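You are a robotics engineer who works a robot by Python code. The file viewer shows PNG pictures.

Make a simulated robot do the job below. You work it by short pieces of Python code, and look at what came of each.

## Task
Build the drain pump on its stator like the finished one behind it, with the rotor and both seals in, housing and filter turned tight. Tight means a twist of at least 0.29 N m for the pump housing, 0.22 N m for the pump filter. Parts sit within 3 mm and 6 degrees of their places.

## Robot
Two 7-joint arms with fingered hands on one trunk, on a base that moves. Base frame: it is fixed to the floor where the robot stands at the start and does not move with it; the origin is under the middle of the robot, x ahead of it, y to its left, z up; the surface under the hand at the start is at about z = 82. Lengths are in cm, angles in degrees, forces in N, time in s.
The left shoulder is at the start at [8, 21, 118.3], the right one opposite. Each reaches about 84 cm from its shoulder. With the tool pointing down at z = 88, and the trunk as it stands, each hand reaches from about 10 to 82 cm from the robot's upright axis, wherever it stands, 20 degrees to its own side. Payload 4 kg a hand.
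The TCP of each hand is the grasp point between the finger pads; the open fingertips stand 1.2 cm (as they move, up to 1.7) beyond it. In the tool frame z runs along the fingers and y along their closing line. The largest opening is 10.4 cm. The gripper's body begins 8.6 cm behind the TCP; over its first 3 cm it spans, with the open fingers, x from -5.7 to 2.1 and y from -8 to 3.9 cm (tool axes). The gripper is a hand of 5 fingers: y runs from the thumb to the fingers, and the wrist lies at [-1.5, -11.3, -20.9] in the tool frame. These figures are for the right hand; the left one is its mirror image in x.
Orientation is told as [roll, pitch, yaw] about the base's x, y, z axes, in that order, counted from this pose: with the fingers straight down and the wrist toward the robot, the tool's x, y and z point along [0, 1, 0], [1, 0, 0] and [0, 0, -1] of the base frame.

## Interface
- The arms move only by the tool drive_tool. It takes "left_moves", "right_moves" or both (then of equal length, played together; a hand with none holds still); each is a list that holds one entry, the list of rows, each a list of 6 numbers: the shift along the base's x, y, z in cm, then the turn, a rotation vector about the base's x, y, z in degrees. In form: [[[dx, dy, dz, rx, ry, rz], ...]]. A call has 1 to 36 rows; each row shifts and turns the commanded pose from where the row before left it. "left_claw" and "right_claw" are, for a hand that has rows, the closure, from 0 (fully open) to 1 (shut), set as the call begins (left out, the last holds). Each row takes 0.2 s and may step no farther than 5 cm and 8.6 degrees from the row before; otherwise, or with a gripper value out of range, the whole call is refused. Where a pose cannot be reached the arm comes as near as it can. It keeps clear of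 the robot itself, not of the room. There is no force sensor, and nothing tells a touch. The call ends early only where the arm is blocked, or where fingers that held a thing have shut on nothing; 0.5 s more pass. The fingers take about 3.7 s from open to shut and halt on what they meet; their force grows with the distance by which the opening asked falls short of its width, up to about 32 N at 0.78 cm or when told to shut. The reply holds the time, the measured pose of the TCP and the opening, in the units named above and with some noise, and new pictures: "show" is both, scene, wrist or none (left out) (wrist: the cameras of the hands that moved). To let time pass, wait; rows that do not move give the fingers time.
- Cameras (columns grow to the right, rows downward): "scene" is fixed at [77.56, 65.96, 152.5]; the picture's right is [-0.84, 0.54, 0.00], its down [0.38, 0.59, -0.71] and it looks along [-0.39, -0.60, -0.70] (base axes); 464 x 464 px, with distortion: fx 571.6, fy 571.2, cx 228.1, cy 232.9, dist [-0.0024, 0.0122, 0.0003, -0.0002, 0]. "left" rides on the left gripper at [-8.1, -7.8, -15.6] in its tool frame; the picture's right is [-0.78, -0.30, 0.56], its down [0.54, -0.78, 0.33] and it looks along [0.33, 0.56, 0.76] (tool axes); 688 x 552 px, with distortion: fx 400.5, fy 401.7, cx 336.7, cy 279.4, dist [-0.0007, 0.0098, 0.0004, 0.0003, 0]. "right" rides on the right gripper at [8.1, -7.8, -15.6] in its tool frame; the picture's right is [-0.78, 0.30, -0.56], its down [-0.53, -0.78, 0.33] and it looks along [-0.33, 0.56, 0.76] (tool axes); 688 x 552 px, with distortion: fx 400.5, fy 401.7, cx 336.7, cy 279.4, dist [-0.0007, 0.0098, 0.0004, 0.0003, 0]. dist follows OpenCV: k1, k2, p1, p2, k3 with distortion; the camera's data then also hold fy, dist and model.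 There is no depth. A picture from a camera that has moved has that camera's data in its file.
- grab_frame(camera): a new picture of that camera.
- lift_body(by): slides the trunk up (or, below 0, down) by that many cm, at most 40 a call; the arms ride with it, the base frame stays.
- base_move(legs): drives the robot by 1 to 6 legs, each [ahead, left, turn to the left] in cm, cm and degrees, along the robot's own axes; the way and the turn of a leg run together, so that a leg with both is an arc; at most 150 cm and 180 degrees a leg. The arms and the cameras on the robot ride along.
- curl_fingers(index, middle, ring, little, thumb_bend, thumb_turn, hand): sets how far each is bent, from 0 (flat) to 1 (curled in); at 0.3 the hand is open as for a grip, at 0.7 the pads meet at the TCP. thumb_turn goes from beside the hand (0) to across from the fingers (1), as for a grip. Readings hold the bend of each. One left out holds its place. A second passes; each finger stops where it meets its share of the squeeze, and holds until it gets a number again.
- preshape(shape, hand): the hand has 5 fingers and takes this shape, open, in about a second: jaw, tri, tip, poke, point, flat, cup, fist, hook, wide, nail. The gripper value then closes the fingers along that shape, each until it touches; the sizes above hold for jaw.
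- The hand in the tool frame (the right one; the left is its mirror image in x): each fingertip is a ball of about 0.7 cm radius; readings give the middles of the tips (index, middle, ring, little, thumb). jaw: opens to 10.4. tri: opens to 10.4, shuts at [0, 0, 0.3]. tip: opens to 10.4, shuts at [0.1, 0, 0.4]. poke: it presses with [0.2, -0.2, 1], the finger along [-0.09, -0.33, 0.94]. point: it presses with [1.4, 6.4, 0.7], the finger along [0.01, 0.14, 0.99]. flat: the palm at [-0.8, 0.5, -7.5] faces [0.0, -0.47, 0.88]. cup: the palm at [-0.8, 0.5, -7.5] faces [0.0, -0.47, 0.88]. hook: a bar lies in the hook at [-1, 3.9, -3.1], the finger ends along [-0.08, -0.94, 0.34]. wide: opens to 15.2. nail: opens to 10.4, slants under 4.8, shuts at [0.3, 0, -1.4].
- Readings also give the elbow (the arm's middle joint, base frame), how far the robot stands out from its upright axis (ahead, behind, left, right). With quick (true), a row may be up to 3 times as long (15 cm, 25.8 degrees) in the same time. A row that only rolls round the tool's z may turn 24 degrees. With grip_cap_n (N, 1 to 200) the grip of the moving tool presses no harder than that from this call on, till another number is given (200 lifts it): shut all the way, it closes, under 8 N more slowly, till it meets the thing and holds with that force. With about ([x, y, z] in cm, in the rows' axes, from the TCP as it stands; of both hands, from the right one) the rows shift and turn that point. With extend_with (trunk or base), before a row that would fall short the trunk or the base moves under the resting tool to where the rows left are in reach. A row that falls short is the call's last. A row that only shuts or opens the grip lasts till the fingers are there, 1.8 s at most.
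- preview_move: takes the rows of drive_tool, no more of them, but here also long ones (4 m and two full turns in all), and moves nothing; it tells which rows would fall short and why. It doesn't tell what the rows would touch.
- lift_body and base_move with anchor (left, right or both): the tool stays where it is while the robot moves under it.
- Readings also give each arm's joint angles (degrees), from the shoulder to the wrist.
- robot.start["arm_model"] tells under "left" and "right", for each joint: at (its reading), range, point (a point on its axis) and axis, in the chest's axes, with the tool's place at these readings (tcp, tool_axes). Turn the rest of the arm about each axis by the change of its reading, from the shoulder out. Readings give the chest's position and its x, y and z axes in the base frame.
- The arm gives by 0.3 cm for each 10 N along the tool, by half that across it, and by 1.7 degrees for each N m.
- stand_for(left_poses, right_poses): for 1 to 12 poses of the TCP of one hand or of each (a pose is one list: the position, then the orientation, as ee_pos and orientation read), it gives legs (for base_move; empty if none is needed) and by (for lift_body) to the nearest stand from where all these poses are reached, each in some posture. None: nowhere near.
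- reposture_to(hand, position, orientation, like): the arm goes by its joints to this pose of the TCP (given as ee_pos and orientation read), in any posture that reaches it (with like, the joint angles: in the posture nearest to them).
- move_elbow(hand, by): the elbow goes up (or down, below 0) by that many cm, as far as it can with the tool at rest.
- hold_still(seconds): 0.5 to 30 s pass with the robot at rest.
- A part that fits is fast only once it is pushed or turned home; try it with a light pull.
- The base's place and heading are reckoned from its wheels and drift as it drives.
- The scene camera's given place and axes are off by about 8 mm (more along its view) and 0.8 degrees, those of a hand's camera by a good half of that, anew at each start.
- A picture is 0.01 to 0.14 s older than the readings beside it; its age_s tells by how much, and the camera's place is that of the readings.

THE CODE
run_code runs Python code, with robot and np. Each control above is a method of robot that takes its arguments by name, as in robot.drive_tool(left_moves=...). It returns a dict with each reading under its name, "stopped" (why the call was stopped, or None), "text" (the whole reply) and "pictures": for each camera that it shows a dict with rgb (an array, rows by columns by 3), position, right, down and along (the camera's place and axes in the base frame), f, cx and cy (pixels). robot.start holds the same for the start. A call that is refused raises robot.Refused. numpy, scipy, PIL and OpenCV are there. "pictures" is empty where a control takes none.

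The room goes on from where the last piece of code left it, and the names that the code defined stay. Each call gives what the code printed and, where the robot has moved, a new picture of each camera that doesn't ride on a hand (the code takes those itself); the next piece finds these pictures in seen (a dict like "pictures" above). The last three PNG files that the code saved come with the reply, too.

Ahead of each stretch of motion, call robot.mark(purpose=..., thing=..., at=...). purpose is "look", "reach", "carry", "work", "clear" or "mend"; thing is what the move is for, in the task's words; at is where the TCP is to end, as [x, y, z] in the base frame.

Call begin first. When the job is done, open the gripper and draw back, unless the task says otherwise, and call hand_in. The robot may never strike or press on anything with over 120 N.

Request:
begin()

```text
The code runs in /workdir/runs/start0.
time_s: 0.0
left_ee_pos: [42.89, 41.49, 109.63]
left_orientation: [-0.1, 0.1, 0.0]
left_gripper_width: 10.38
left_shape: jaw
left_bend: [0.3, 0.3, 0.3, 0.3, 0.3, 0.97]
left_fingertips: [[-0.59, 5.81, 0.28], [1.12, 5.85, 0.42], [2.77, 6.01, 0.05], [4.27, 5.72, -1.86], [-0.06, -5.88, 0.15]]
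left_joint angles: [65.0, 64.2, -26.1, 103.2, 57.0, -115.4, 1.4]
left_elbow: [18.47, 45.19, 103.55]
right_ee_pos: [59.93, -3.84, 108.59]
right_orientation: [0.0, 0.1, -0.1]
right_gripper_width: 10.39
right_shape: jaw
right_bend: [0.3, 0.3, 0.3, 0.3, 0.3, 0.97]
right_fingertips: [[0.62, 5.83, 0.29], [-1.11, 5.93, 0.34], [-2.81, 5.94, 0.0], [-4.35, 5.64, -1.83], [-0.01, -5.83, 0.19]]
right_joint angles: [-25.5, 66.9, 7.0, 76.3, -19.5, -106.2, 8.9]
right_elbow: [31.99, -8.99, 104.69]
trunk travel left (down, up): [-55.8, 28.2]
robot x, y, heading: [0.02, 0.18, 0.0]
stands out: [67.6, 27.0, 52.1, 29.4]
chest position: [0.28, 0.14, 118.34]
chest axes: [[1.0, 0.0, -0.0027], [0.0, 1.0, -0.0015], [0.0027, 0.0015, 1.0]]
at 0 s; pictures: scene
```

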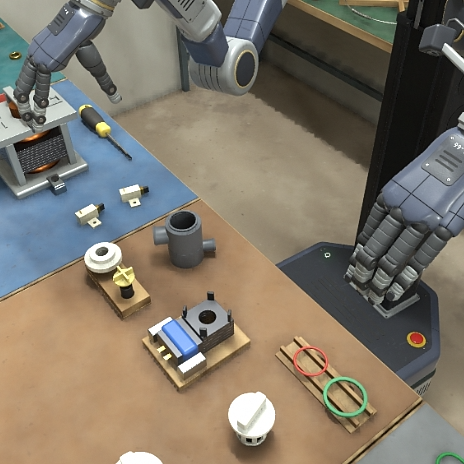

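```python
from PIL import Image
import cv2, json
print(robot.start.keys())
print(robot.start['text'])
print(json.dumps(robot.start['arm_model'],default=str))
P={}
for c in ['scene','left','right']:
    r=robot.grab_frame(camera=c)
    p=r['pictures'][c]; P[c]=p
    print(c,{k:v for k,v in p.items() if k!='rgb'})
    im=Image.fromarray(p['rgb'])
    if c=='scene': im=im.resize((1392,1392),Image.LANCZOS)
    else: im=im.resize((1376,1104),Image.LANCZOS)
    im.save(c+'.png')
```

```text
dict_keys(['stopped', 'text', 'time_s', 'left_ee_pos', 'left_orientation', 'left_gripper_width', 'left_shape', 'left_bend', 'left_fingertips', 'left_joint angles', 'left_elbow', 'right_ee_pos', 'right_orientation', 'right_gripper_width', 'right_shape', 'right_bend', 'right_fingertips', 'right_joint angles', 'right_elbow', 'trunk travel left (down, up)', 'robot x, y, heading', 'stands out', 'chest position', 'chest axes', 'pictures', 'arm_model'])
time_s: 0.0
left_ee_pos: [42.89, 41.49, 109.63]
left_orientation: [-0.1, 0.1, 0.0]
left_gripper_width: 10.38
left_shape: jaw
left_bend: [0.3, 0.3, 0.3, 0.3, 0.3, 0.97]
left_fingertips: [[-0.59, 5.81, 0.28], [1.12, 5.85, 0.42], [2.77, 6.01, 0.05], [4.27, 5.72, -1.86], [-0.06, -5.88, 0.15]]
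left_joint angles: [65.0, 64.2, -26.1, 103.2, 57.0, -115.4, 1.4]
left_elbow: [18.47, 45.19, 103.55]
right_ee_pos: [59.93, -3.84, 108.59]
right_orientation: [0.0, 0.1, -0.1]
right_gripper_width: 10.39
right_shape: jaw
right_bend: [0.3, 0.3, 0.3, 0.3, 0.3, 0.97]
right_fingertips: [[0.62, 5.83, 0.29], [-1.11, 5.93, 0.34], [-2.81, 5.94, 0.0], [-4.35, 5.64, -1.83], [-0.01, -5.83, 0.19]]
right_joint angles: [-25.5, 66.9, 7.0, 76.3, -19.5, -106.2, 8.9]
right_elbow: [31.99, -8.99, 104.69]
trunk travel left (down, up): [-55.8, 28.2]
robot x, y, heading: [0.02, 0.18, 0.0]
stands out: [67.6, 27.0, 52.1, 29.4]
chest position: [0.28, 0.14, 118.34]
chest axes: [[1.0, 0.0, -0.0027], [0.0, 1.0, -0.0015], [0.0027, 0.0015, 1.0]]
{"left": {"at": [65.02, 64.2, -26.06, 103.22, 57.02, -115.41, 1.38], "range": [[-107.0, 107.0], [-66.0, 124.0], [-147.0, 147.0], [2.0, 147.0], [-164.0, 164.0], [-115.0, 115.0], [-172.0, 172.0]], "point": [[7.66, 20.81, 7.06], [7.68, 20.82, 0.06], [11.11, 28.17, -3.84], [18.0, 44.99, -14.55], [21.41, 43.1, -5.55], [30.78, 42.62, 12.56], [35.01, 42.63, 6.99]], "axis": [[-0.0027, -0.0015, 1.0], [0.9065, -0.4223, 0.0018], [-0.3813, -0.8167, 0.4331], [0.7346, -0.5521, -0.3944], [-0.4592, 0.0235, -0.888], [-0.0192, -0.9997, -0.0165], [-0.6051, -0.0015, 0.7961]], "slides": [false, false, false, false, false, false, false], "tcp": [42.21, 41.16, -8.32], "tool_axes": [[0.0001, 1.0, 0.002], [1.0, -0.0001, 0.0042], [0.0042, 0.002, -1.0]]}, "right": {"at": [-25.46, 66.94, 7.0, 76.33, -19.55, -106.22, 8.92], "range": [[-107.0, 107.0], [-66.0, 124.0], [-147.0, 147.0], [2.0, 147.0], [-164.0, 164.0], [-115.0, 115.0], [-172.0, 172.0]], "point": [[7.66, -21.19, 7.0], [7.68, -21.18, 0.0], [15.17, -17.61, -3.5], [31.83, -9.4, -13.5], [36.03, -8.73, -4.66], [47.99, -5.71, 11.59], [52.23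, -5.71, 6.02]], "axis": [[0.0027, 0.0015, -1.0], [0.4299, -0.9029, -0.0002], [0.8318, 0.3961, -0.3889], [0.3839, -0.9165, -0.1124], [0.5861, 0.1478, 0.7967], [0.123, -0.9881, 0.0928], [0.6053, 0.0006, -0.796]], "slides": [false, false, false, false, false, false, false], "tcp": [59.43, -4.19, -9.28], "tool_axes": [[0.0004, 1.0, 0.0011], [1.0, -0.0004, 0.0043], [0.0043, 0.0011, -1.0]]}}
scene {'position': array([ 77.56,  65.96, 152.5 ]), 'right': array([-0.8398,  0.5428,  0.    ]), 'down': array([ 0.3818,  0.5907, -0.7109]), 'along': array([-0.3859, -0.597 , -0.7033]), 'f': 571.6, 'cx': 228.1, 'cy': 232.9, 'fy': 571.2, 'dist': array([-0.0024,  0.0122,  0.0003, -0.0002,  0.    ]), 'model': 'radial', 'age_s': 0.049}
left {'position': array([ 34.96,  33.34, 125.17]), 'right': array([-0.2973, -0.7767, -0.5553]), 'down': array([-0.7776,  0.5344, -0.3311]), 'along': array([ 0.554 ,  0.3334, -0.7628]), 'f': 400.5, 'cx': 336.7, 'cy': 279.4, 'fy': 401.7, 'dist': array([-0.0007,  0.0098,  0.0004,  0.0003,  0.    ]), 'model': 'radial', 'age_s': 0.029}
right {'position': array([ 52.36,   4.35, 124.23]), 'right': array([ 0.2986, -0.775 ,  0.557 ]), 'down': array([-0.7762, -0.5368, -0.3307]), 'along': array([ 0.5553, -0.3335, -0.7618]), 'f': 400.5, 'cx': 336.7, 'cy': 279.4, 'fy': 401.7, 'dist': array([-0.0007,  0.0098,  0.0004,  0.0003,  0.    ]), 'model': 'radial', 'age_s': 0.036}
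at 0 s; pictures: scene.png, left.png, right.png
```

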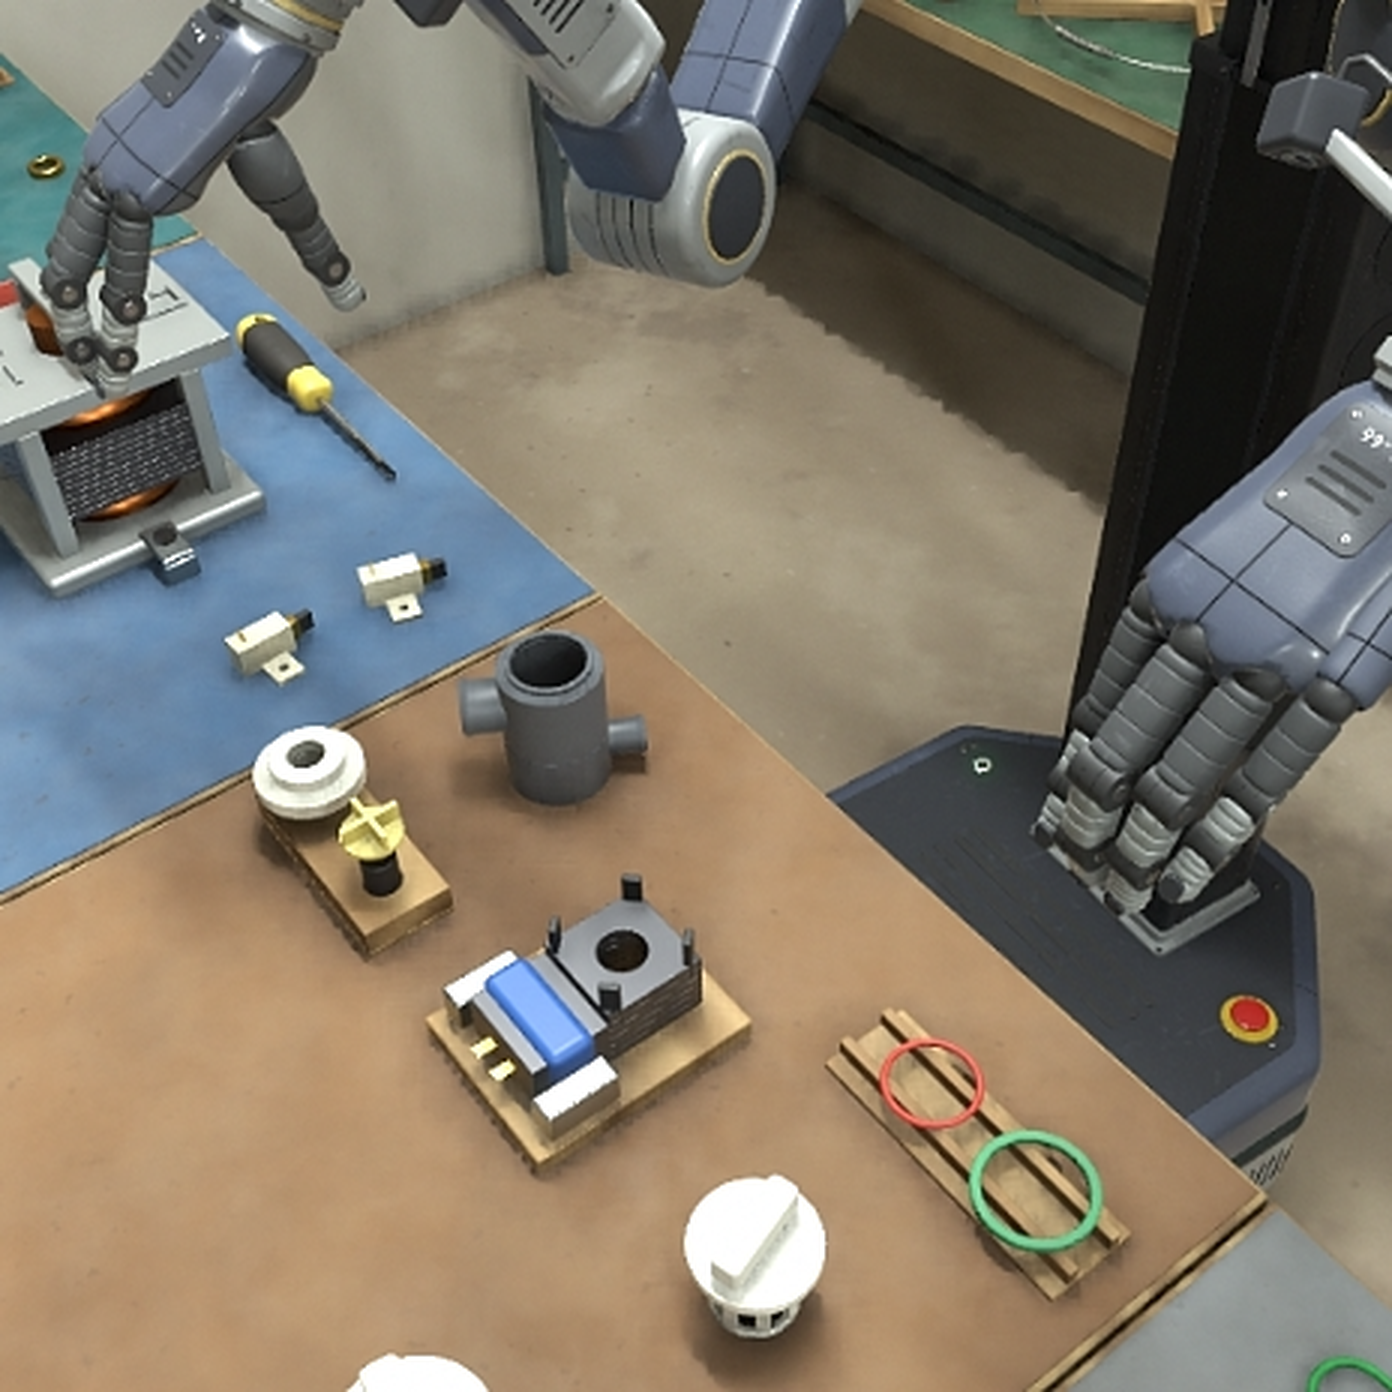

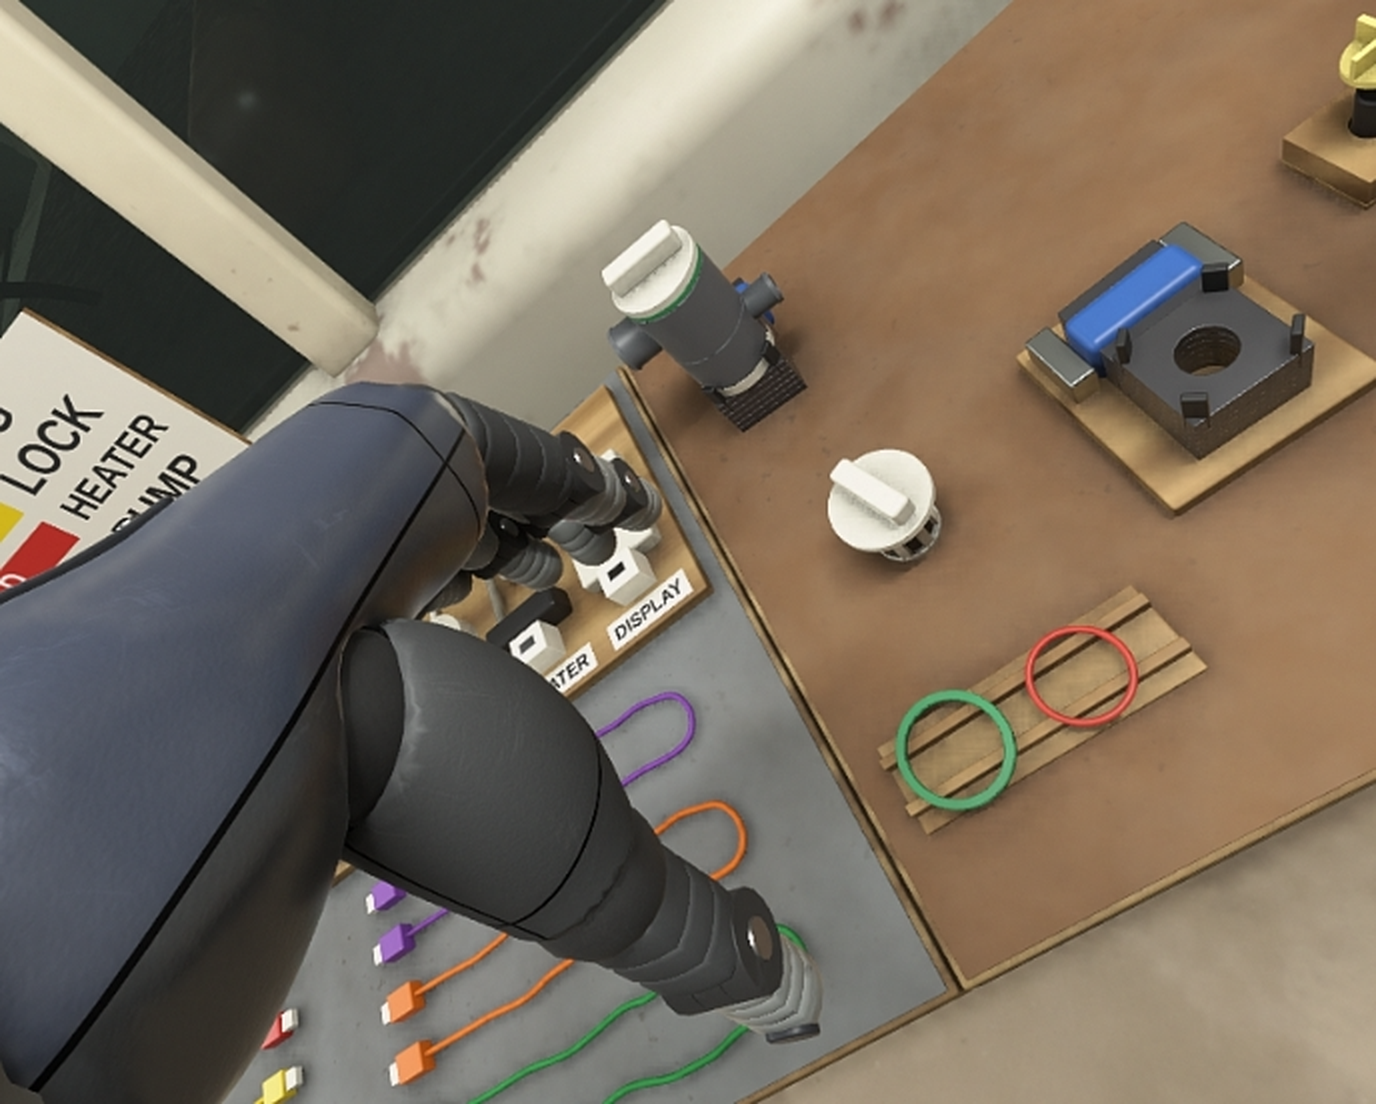

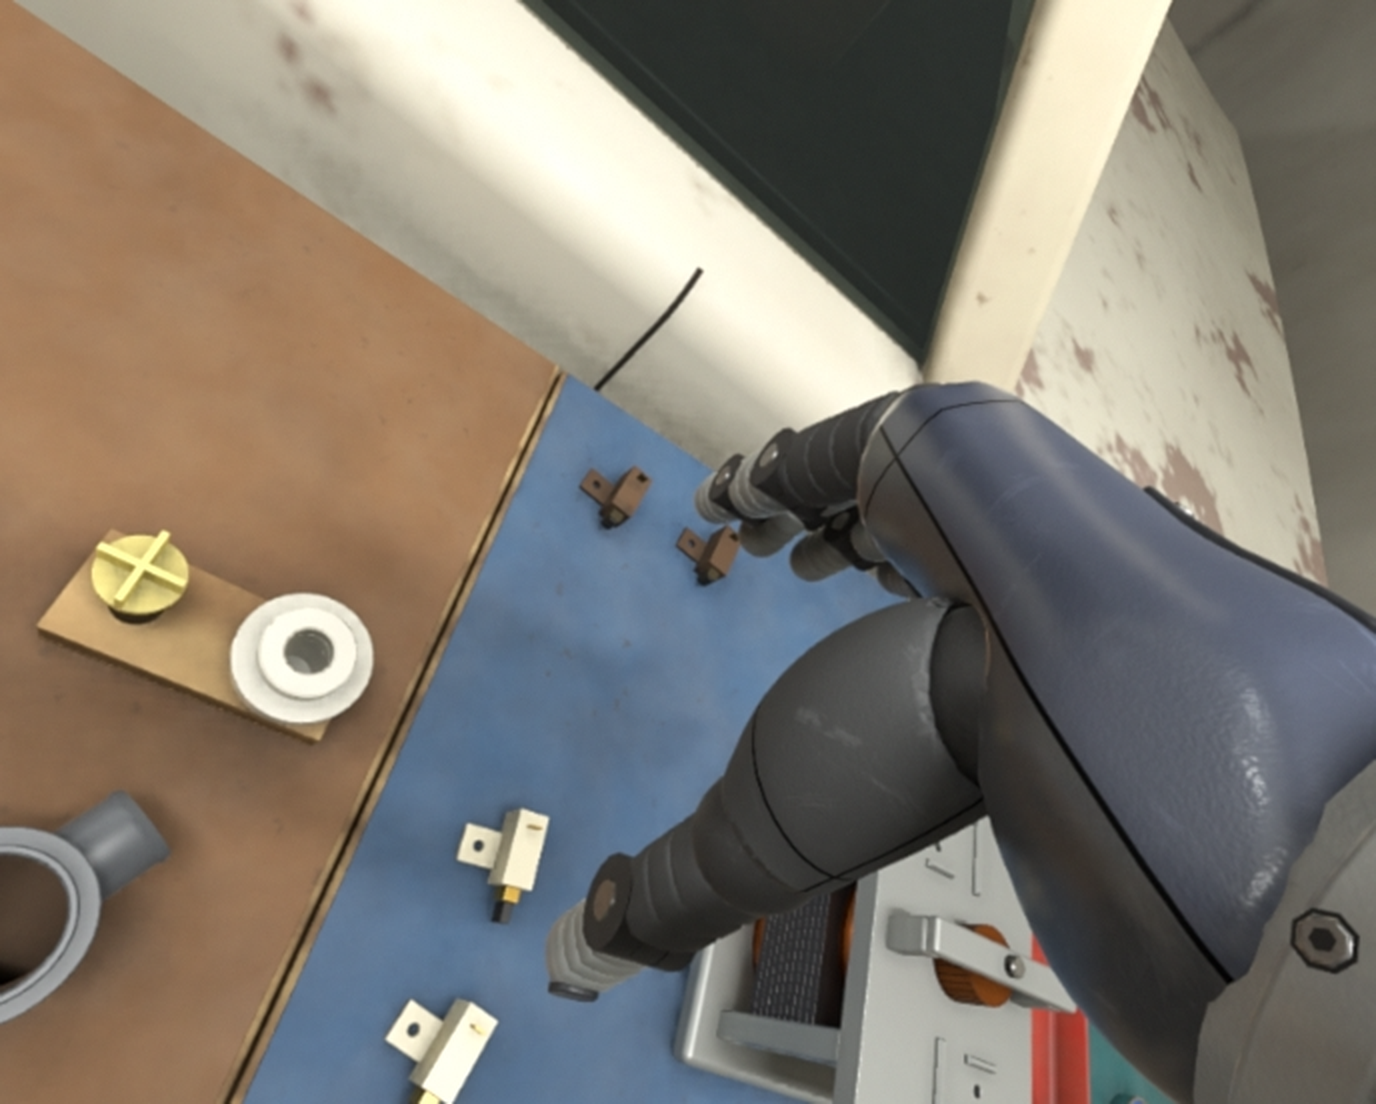

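```python
def grab(c,n=6):
    ps=[robot.grab_frame(camera=c)['pictures'][c] for _ in range(n)]
    p=dict(ps[-1]); p['rgb']=np.mean([q['rgb'].astype(float) for q in ps],0)
    for k in ['position','right','down','along']:
        p[k]=np.mean([q[k] for q in ps],0)
    return p
def crop(p,box,s=8,name='c.png',gamma=1.0,grid=10,pts=None,lines=None):
    from PIL import ImageDraw
    x0,y0,x1,y1=box
    a=np.clip(p['rgb'],0,255)/255.
    a=(a**gamma*255).astype(np.uint8)
    im=Image.fromarray(a).crop(box).resize(((x1-x0)*s,(y1-y0)*s),Image.BICUBIC)
    d=ImageDraw.Draw(im)
    if grid:
        for x in range((x0//grid+1)*grid,x1,grid):
            X=(x-x0+.5)*s; d.line([(X,0),(X,8)],fill=(255,255,0)); d.text((X+2,8),str(x),fill=(255,255,0))
        for y in range((y0//grid+1)*grid,y1,grid):
            Y=(y-y0+.5)*s; d.line([(0,Y),(8,Y)],fill=(255,255,0)); d.text((10,Y-4),str(y),fill=(255,255,0))
    if pts is not None:
        for u,v in pts:
            X=(u-x0+.5)*s;Y=(v-y0+.5)*s
            d.ellipse([X-1.2,Y-1.2,X+1.2,Y+1.2],fill=(255,0,255))
    if name: im.save(name)
    return im
P={c:grab(c,8) for c in ['scene','left','right']}
crop(P['left'],(290,100,420,230),9,'a.png',gamma=0.7)
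crop(P['left'],(500,90,688,270),7,'b.png',gamma=0.7)
crop(P['scene'],(70,195,260,400),6,'c.png',gamma=0.8)
```

```text
at 0 s; pictures: a.png, b.png, c.png
```

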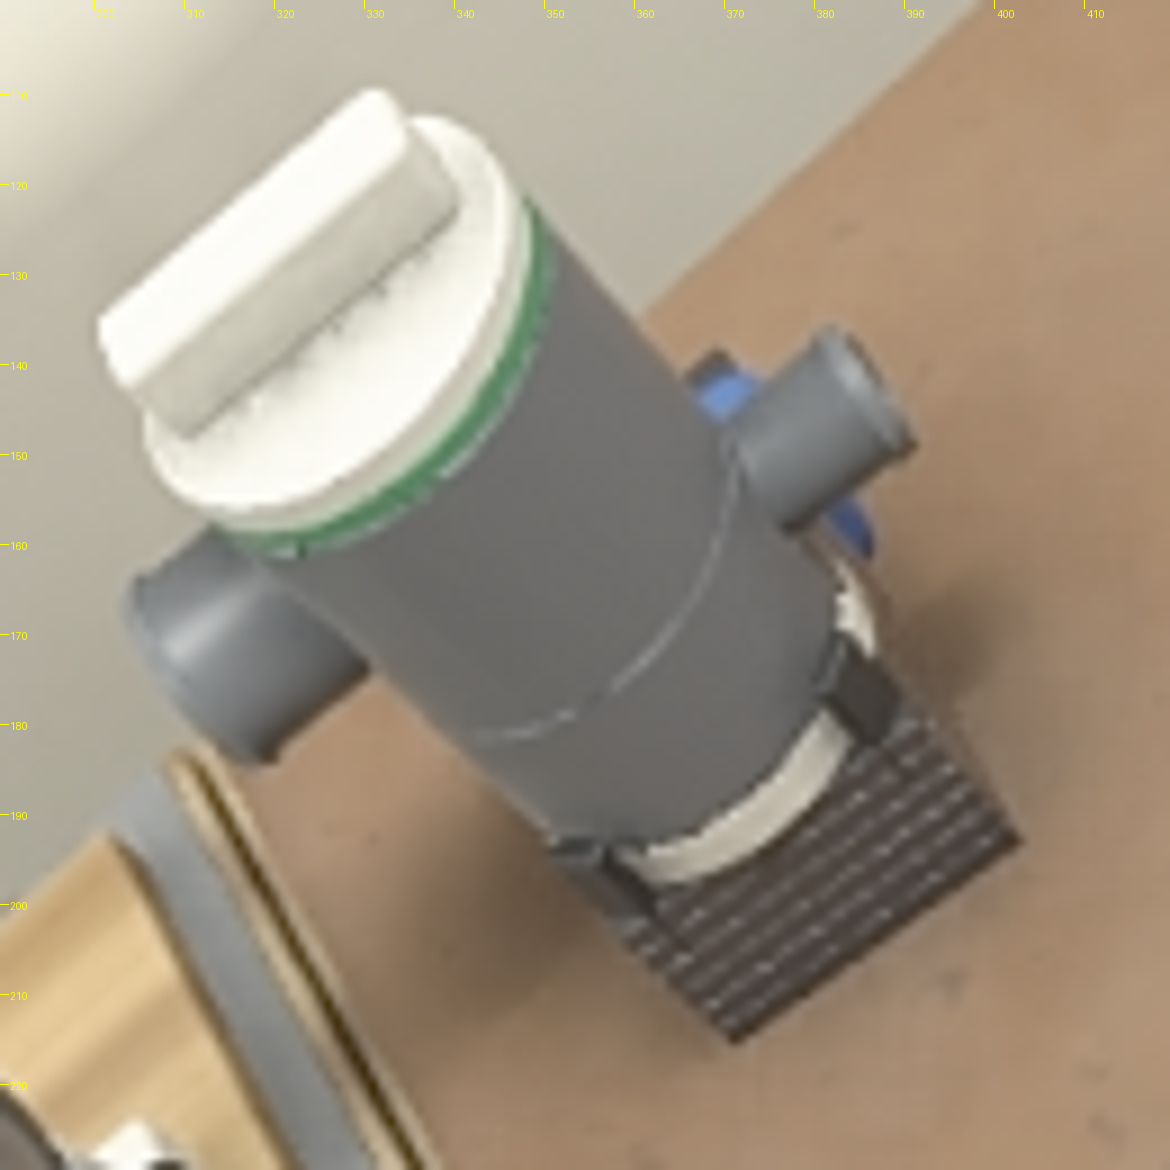

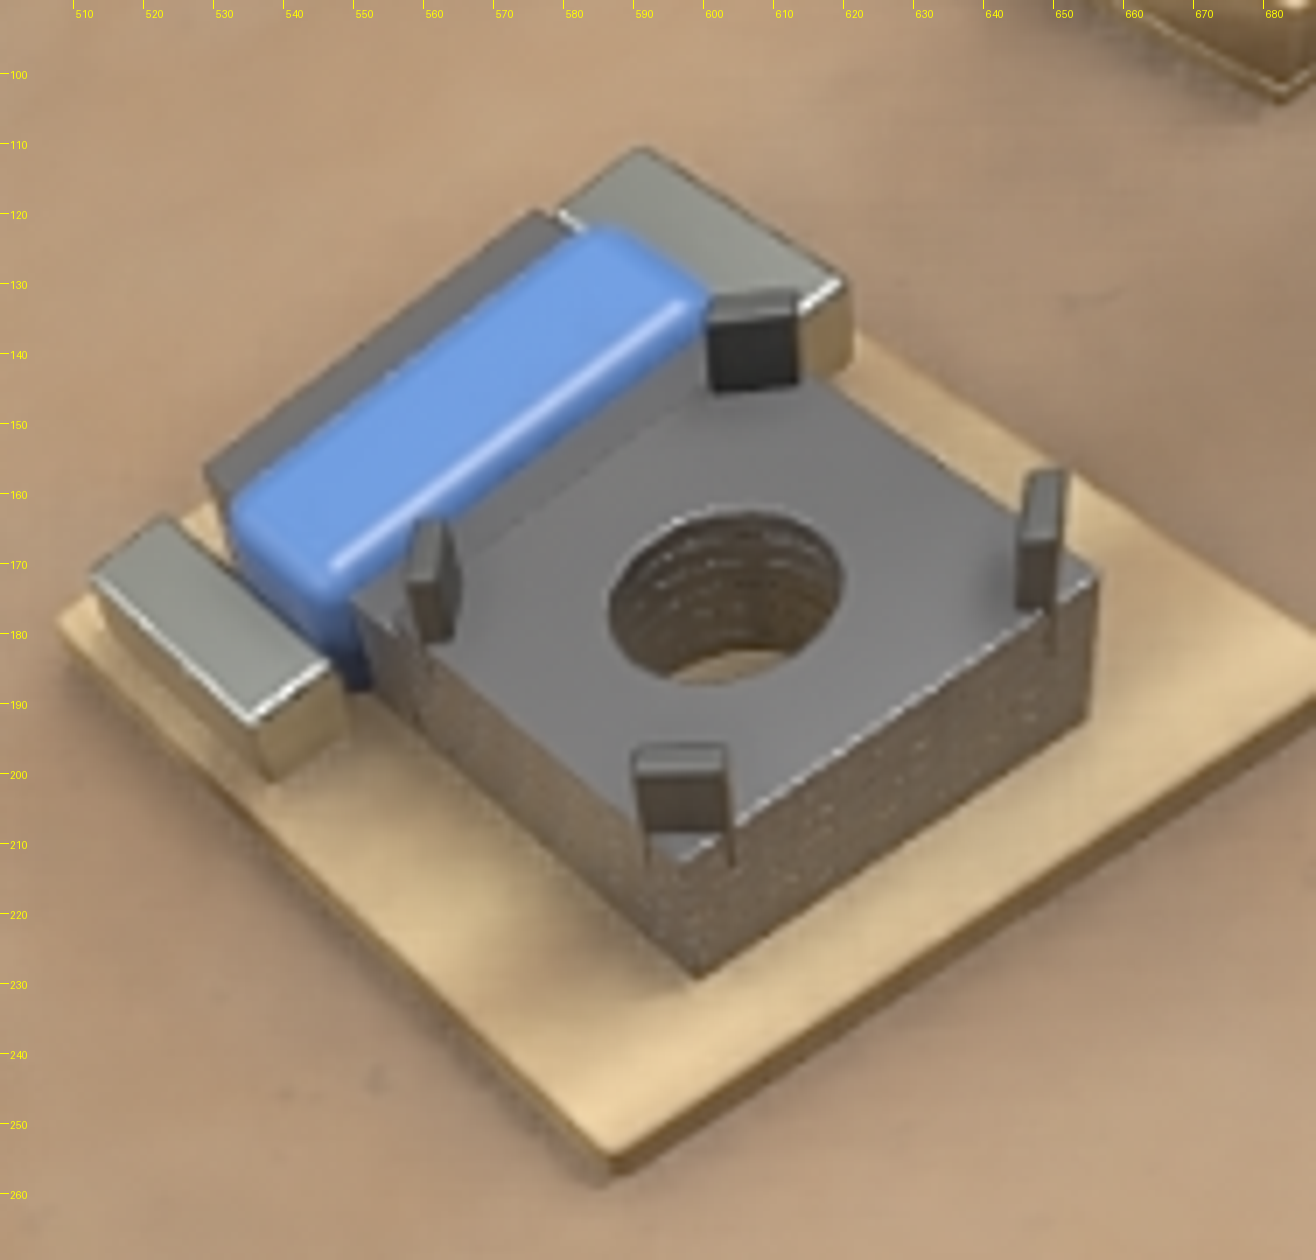

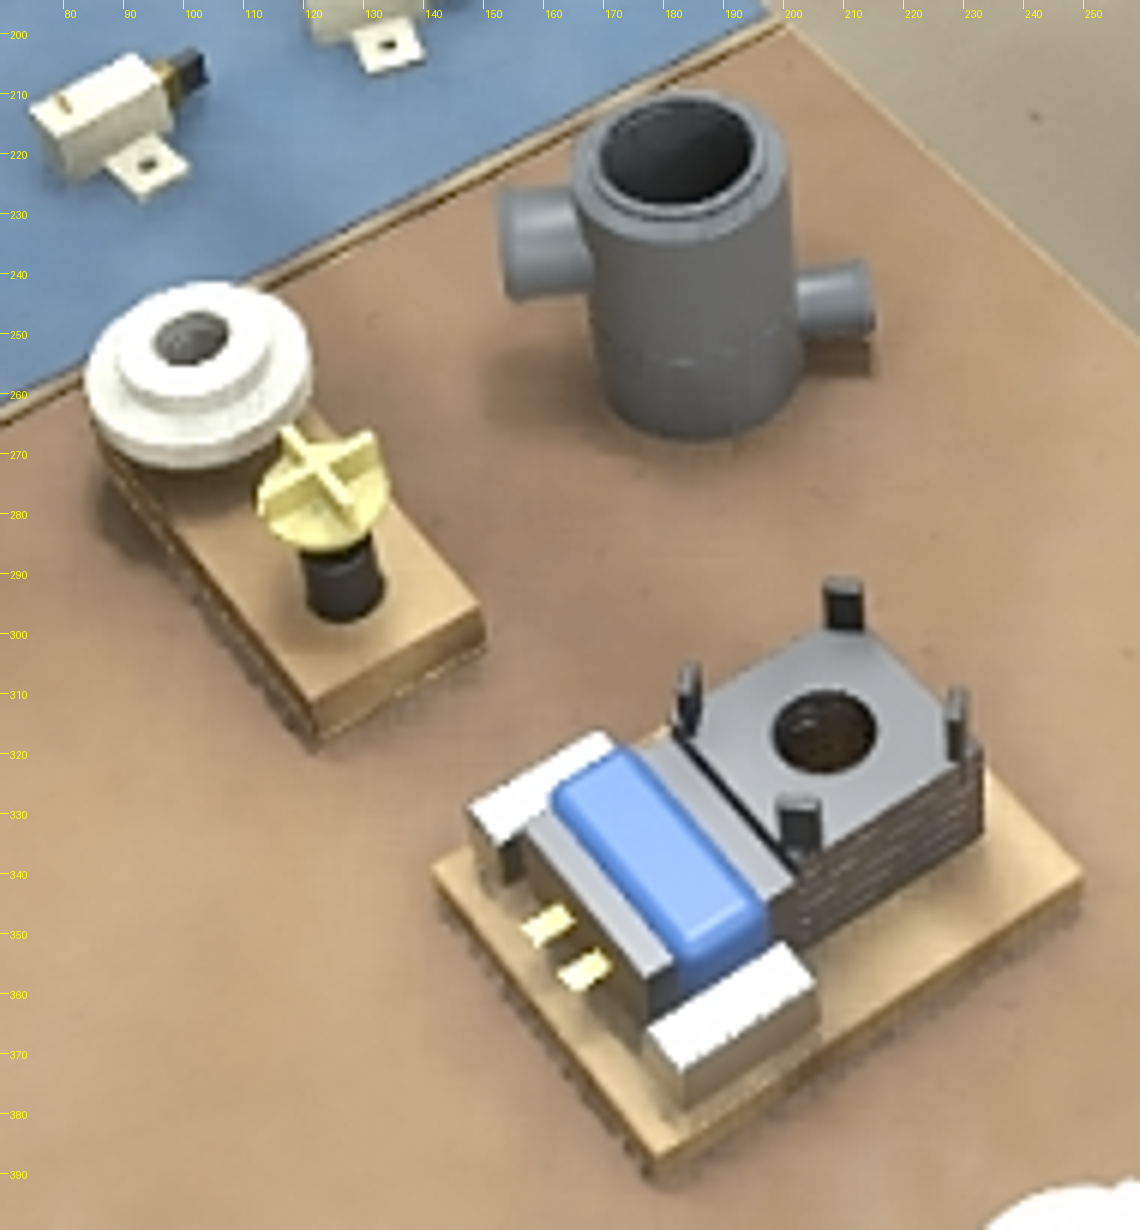

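```python
crop(P['right'],(0,250,210,520),5,'a.png',gamma=1.0)
crop(P['left'],(400,210,620,430),6,'b.png',gamma=1.0)
crop(P['scene'],(215,325,390,464),7,'c.png',gamma=1.3)
```

```text
at 0 s; pictures: a.png, b.png, c.png
```

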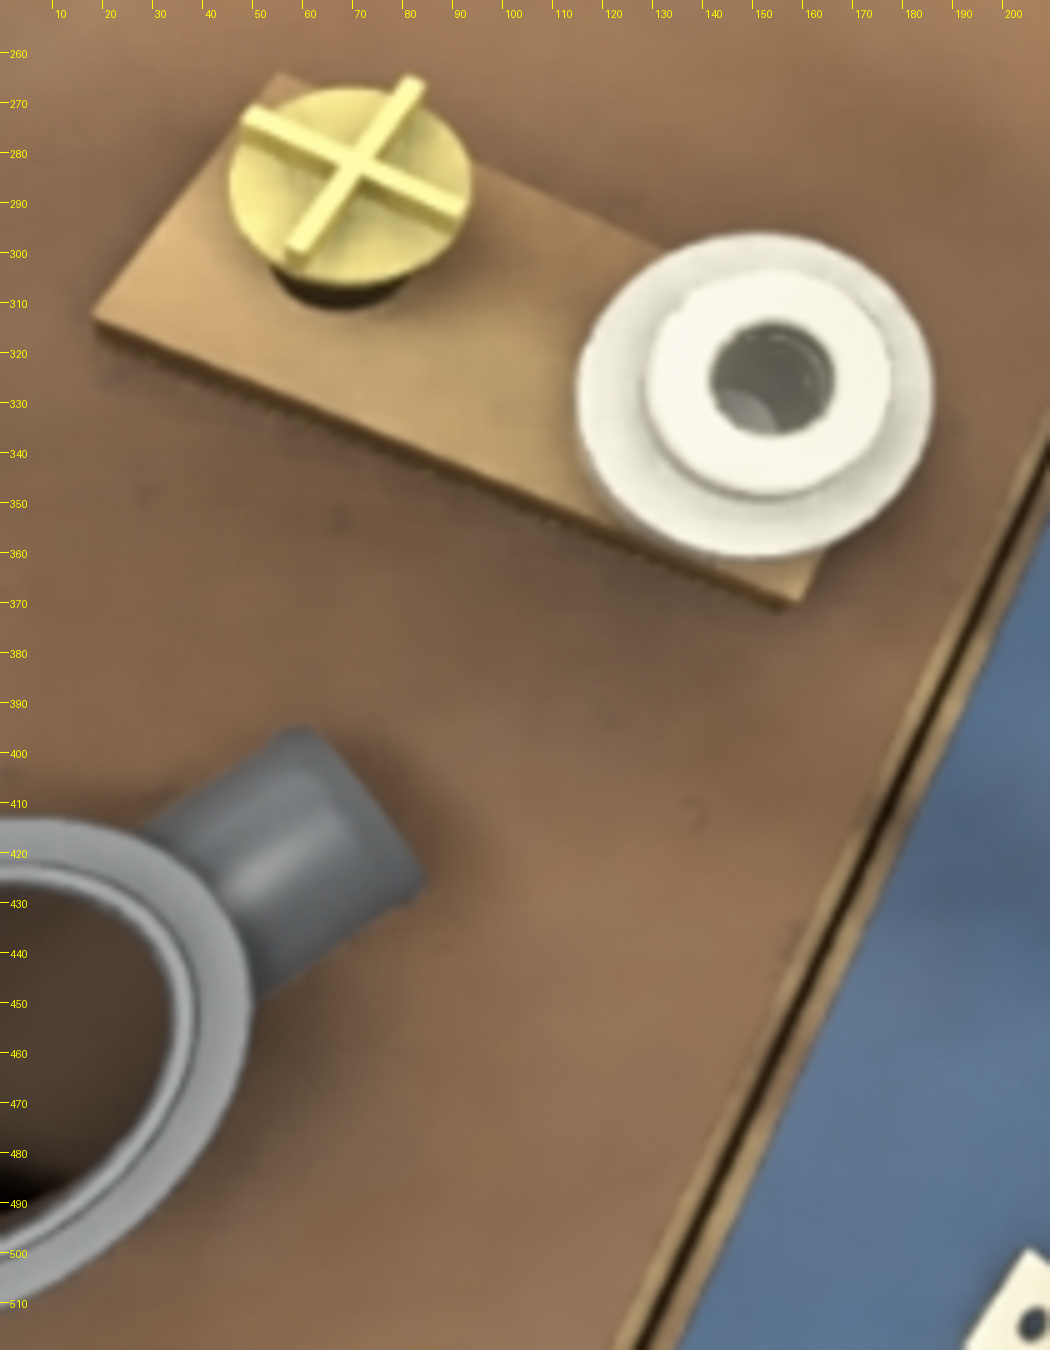

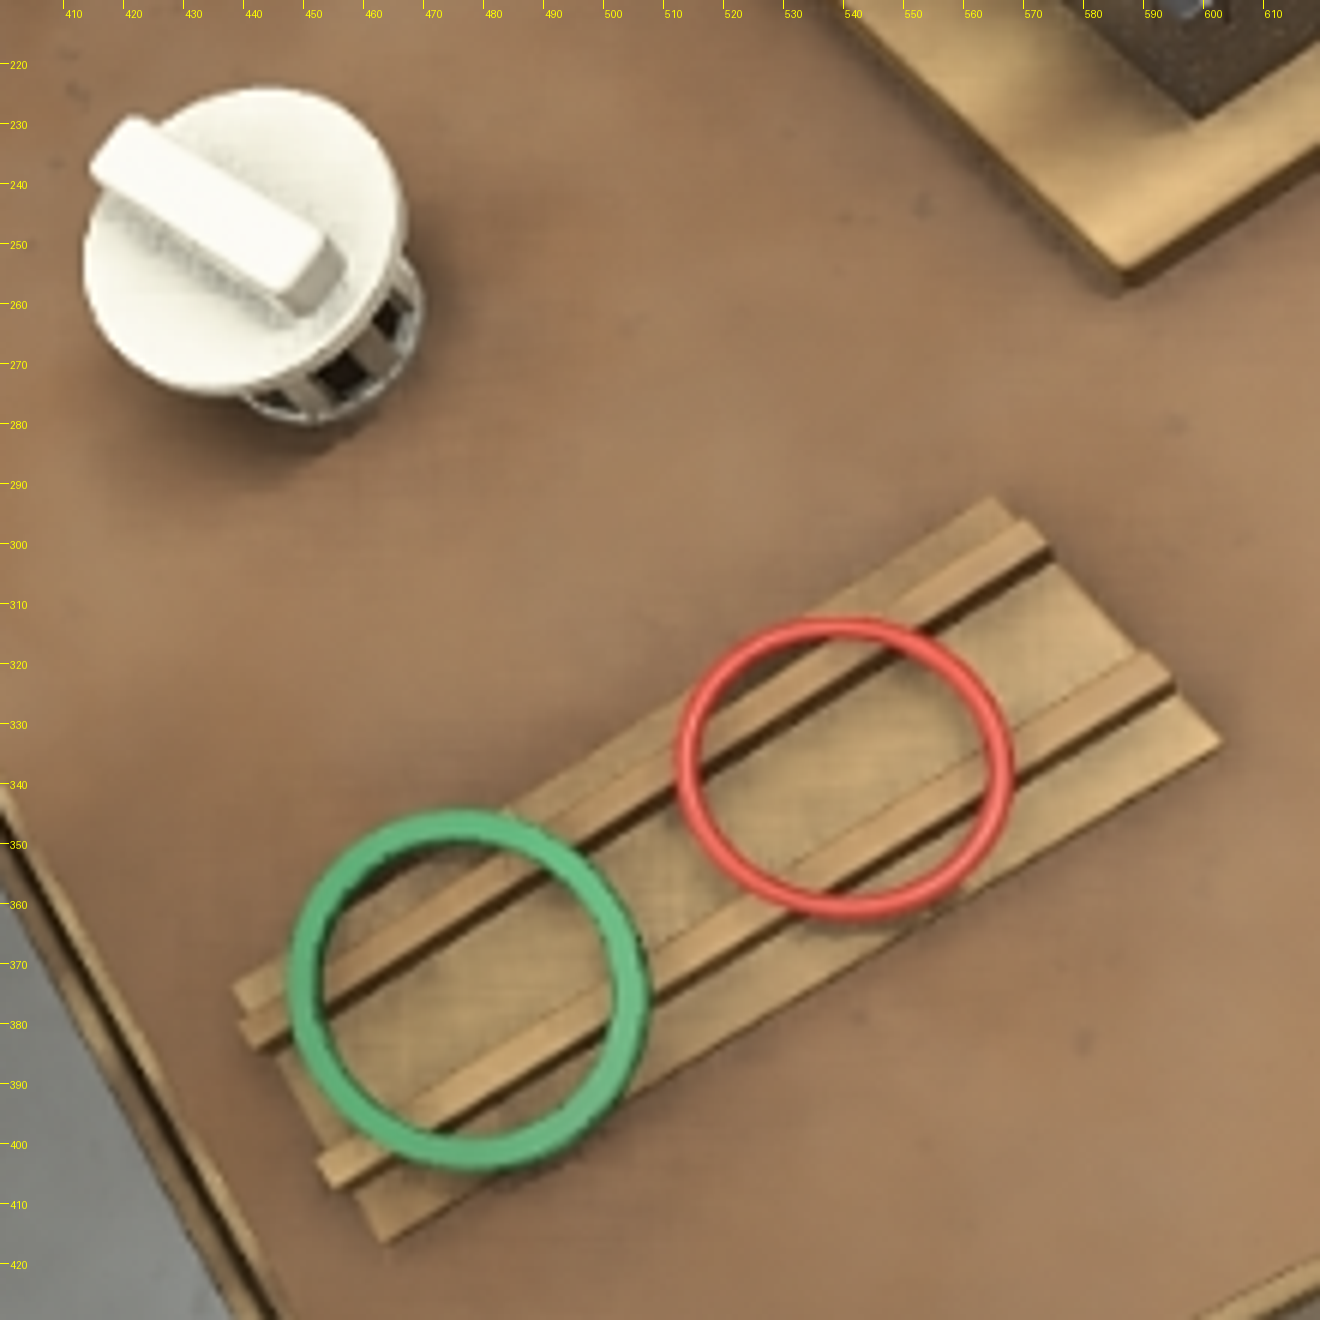

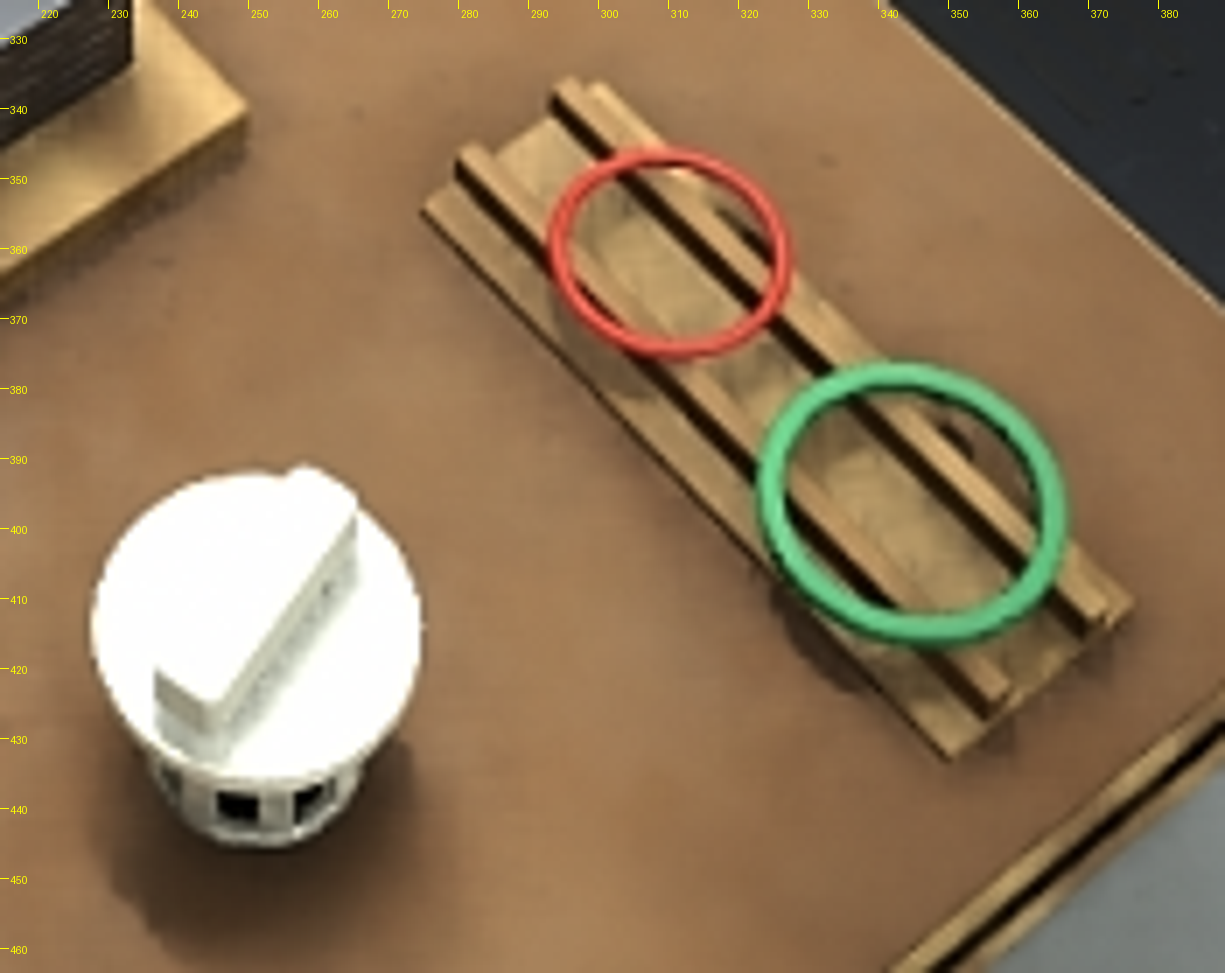

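```python
from scipy.optimize import least_squares
from scipy.spatial.transform import Rotation as Rot
def camR(p):
    R=np.array([p['right'],p['down'],p['along']]).T
    U,_,V=np.linalg.svd(R); return U@V
COR={'scene':np.zeros(6),'left':np.zeros(6),'right':np.zeros(6)}
for c in P: P[c]['cam']=c
_grab=grab
def grab(c,n=6):
    p=_grab(c,n); p['cam']=c; return p
def pose(p,cor=None):
    k=(cor or COR)[p['cam']]
    R=camR(p); return p['position']+R@k[:3], R@Rot.from_rotvec(np.radians(k[3:])).as_matrix()
def proj(p,X,cor=None):
    o,R=pose(p,cor); Q=(np.atleast_2d(X)-o)@R
    x=Q[:,0]/Q[:,2]; y=Q[:,1]/Q[:,2]; k1,k2,p1,p2,k3=p['dist']; r2=x*x+y*y
    f=1+k1*r2+k2*r2*r2
    xd=x*f+2*p1*x*y+p2*(r2+2*x*x); yd=y*f+p1*(r2+2*y*y)+2*p2*x*y
    return np.c_[xd*p['f']+p['cx'],yd*p['fy']+p['cy']]
def ray(p,uv,cor=None):
    o,R=pose(p,cor)
    K=np.array([[p['f'],0,p['cx']],[0,p['fy'],p['cy']],[0,0,1]])
    q=cv2.undistortPoints(np.array(uv,float).reshape(-1,1,2),K,p['dist']).reshape(-1,2)
    d=np.c_[q,np.ones(len(q))]@R.T
    return o,d/np.linalg.norm(d,axis=1)[:,None]
def onz(p,uv,z,cor=None):
    o,d=ray(p,uv,cor); return (o+d*((z-o[2])/d[:,2])[:,None]).squeeze()
def tri(obs,cor=None):
    A=np.zeros((3,3));b=np.zeros(3)
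    for p,uv in obs:
        o,d=ray(p,uv,cor); d=d[0]; M=np.eye(3)-np.outer(d,d); A+=M;b+=M@o
    X=np.linalg.solve(A,b)
    return X,[np.round(proj(p,X,cor)[0]-uv,1) for p,uv in obs]
S,L,Rr=P['scene'],P['left'],P['right']
F={'b1':[(S,(249.7,339.7)),(L,(586.5,254.5))],
'b2':[(S,(179.2,386.8)),(L,(507.5,178))],
'bore':[(S,(206.9,316.3)),(L,(603.4,174.8))],
'red':[(S,(310.3,360.5)),(L,(540.4,337.4))],
'green':[(S,(344.8,396.2)),(L,(477.4,374.1))],
't1':[(S,(274.5,354.2)),(L,(564.5,292))],
't2':[(S,(376.5,410.3)),(L,(463.5,416.5))],
't3':[(S,(350.2,432.5)),(L,(438,374))],
't4':[(S,(300,336.3)),(L,(603.3,332.7))],
'r1':[(S,(150,295)),(Rr,(18,312))],
'r2':[(S,(121.5,311)),(Rr,(55.5,264)),(L,(641.3,69.5))],
'can':[(S,(101.3,250.7)),(Rr,(154,325))],
'rot':[(S,(121.7,271.7)),(Rr,(70.8,282.2))],
's1':[(S,(94,221.8)),(Rr,(239,422.5))],
's2':[(S,(134.2,201.8)),(Rr,(206.3,514.3))]}
np.set_printoptions(precision=2,suppress=True,linewidth=150)
for k,v in F.items(): print(k,*tri(v))
crop(P['left'],(620,0,688,110),10,'a.png',gamma=0.8)
crop(P['right'],(180,390,290,552),6,'b.png',gamma=1.0)
crop(P['scene'],(90,430,190,464),10,'c.png',gamma=3)
```

```text
b1 [49.87 27.4  84.99] [array([-5.3, -3.8]), array([-5.5,  9. ])]
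b2 [61.85 28.35 84.82] [array([-5.3, -4.6]), array([-4.3,  8.2])]
bore [54.02 22.94 88.59] [array([-4.5, -4.3]), array([-6.1,  9.6])]
red [45.07 34.78 85.08] [array([-6.8, -3.2]), array([-5.3,  9.9])]
green [44.72 41.44 84.89] [array([-7.8, -2.7]), array([-4.8,  9.6])]
t1 [48.05 30.76 84.08] [array([-6.1, -3.7]), array([-5.4,  9.3])]
t2 [42.05 44.85 83.61] [array([-8. , -2.1]), array([-4.5,  9.6])]
t3 [46.91 45.28 83.62] [array([-7.8, -2.5]), array([-4.2,  8.5])]
t4 [43.27 30.34 84.17] [array([-6.4, -3.5]), array([-6.2, 10.4])]
r1 [59.07 12.64 85.01] [array([-10.6,   0.2]), array([-23.8,  10.9])]
r2 [63.84 12.79 85.26] [array([-10.9,  -2.6]), array([-18.3,   8.9]), array([-3.8,  3.6])]
can [62.17  3.7  89.01] [array([-9.1, -1.6]), array([-16.8,   8.6])]
rot [61.73 10.32 89.97] [array([-9.6, -0.8]), array([-20.3,   9. ])]
s1 [59.2  -7.88 84.5 ] [array([-8.3, -2.1]), array([-13.8,   8.6])]
s2 [51.23 -8.67 84.39] [array([-8.6, -0.7]), array([-16.1,  13.9])]
at 0 s; pictures: a.png, b.png, c.png
```

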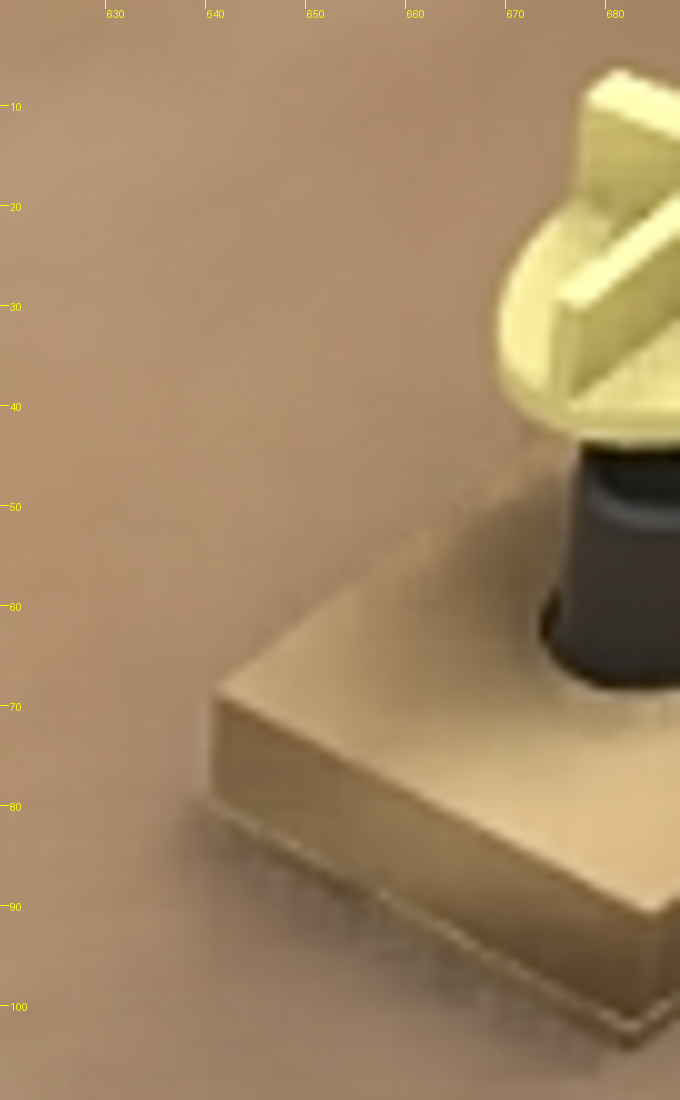

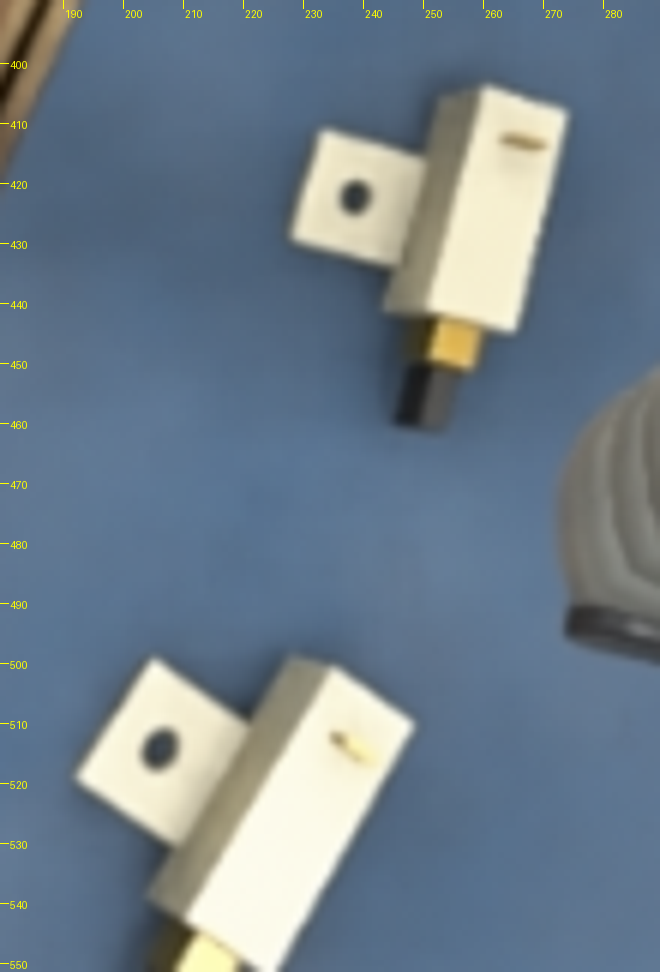

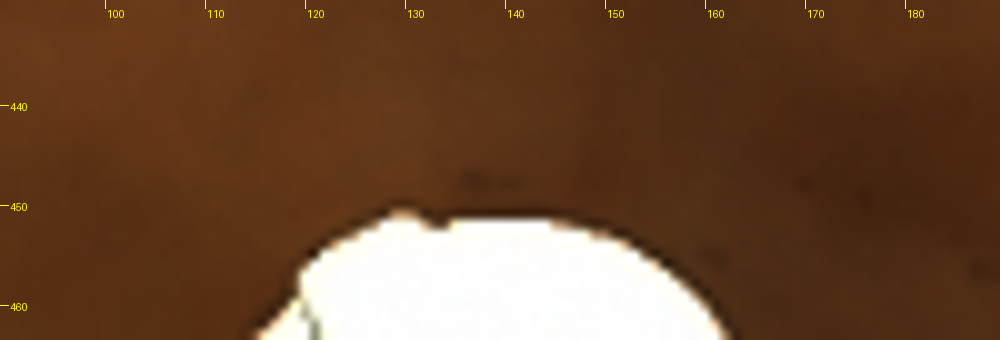

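```python
R0=np.array([[0,1,0],[1,0,0],[0,0,-1.]]).T
def toolR(o): return Rot.from_euler('xyz',o,degrees=True).as_matrix()@R0
def tips(r,h):
    return np.array(r[h+'_ee_pos'])+np.array(r[h+'_fingertips'])@toolR(r[h+'_orientation']).T
st=robot.start
print(robot.grab_frame(camera='left').keys())
def sph(p,X,r,n=24):
    o,_=pose(p); d=X-o; d/=np.linalg.norm(d); a=np.cross(d,[0.3,0.2,1]);a/=np.linalg.norm(a);b=np.cross(d,a)
    t=np.linspace(0,2*np.pi,n,endpoint=False)
    return proj(p,X+r*(np.outer(np.cos(t),a)+np.outer(np.sin(t),b)))
def tipov(p,r,hs=('left','right')):
    return np.vstack([sph(p,X,0.7) for h in hs for X in tips(r,h)])
def hcat(ims,name):
    W=sum(i.width for i in ims);H=max(i.height for i in ims); o=Image.new('RGB',(W,H));x=0
    for i in ims: o.paste(i,(x,0));x+=i.width
    o.save(name)
hcat([crop(S,(0,50,140,150),6,None,gamma=.7,pts=tipov(S,st)),crop(S,(335,230,435,330),6,None,gamma=.7,pts=tipov(S,st))],'a.png')
hcat([crop(L,(200,200,430,540),3,None,gamma=.7,pts=tipov(L,st,['left']),grid=20),crop(Rr,(250,200,480,540),3,None,gamma=.7,pts=tipov(Rr,st,['right']),grid=20)],'b.png')
```

```text
dict_keys(['stopped', 'text', 'taken', 'pictures'])
at 0 s; pictures: a.png, b.png
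```

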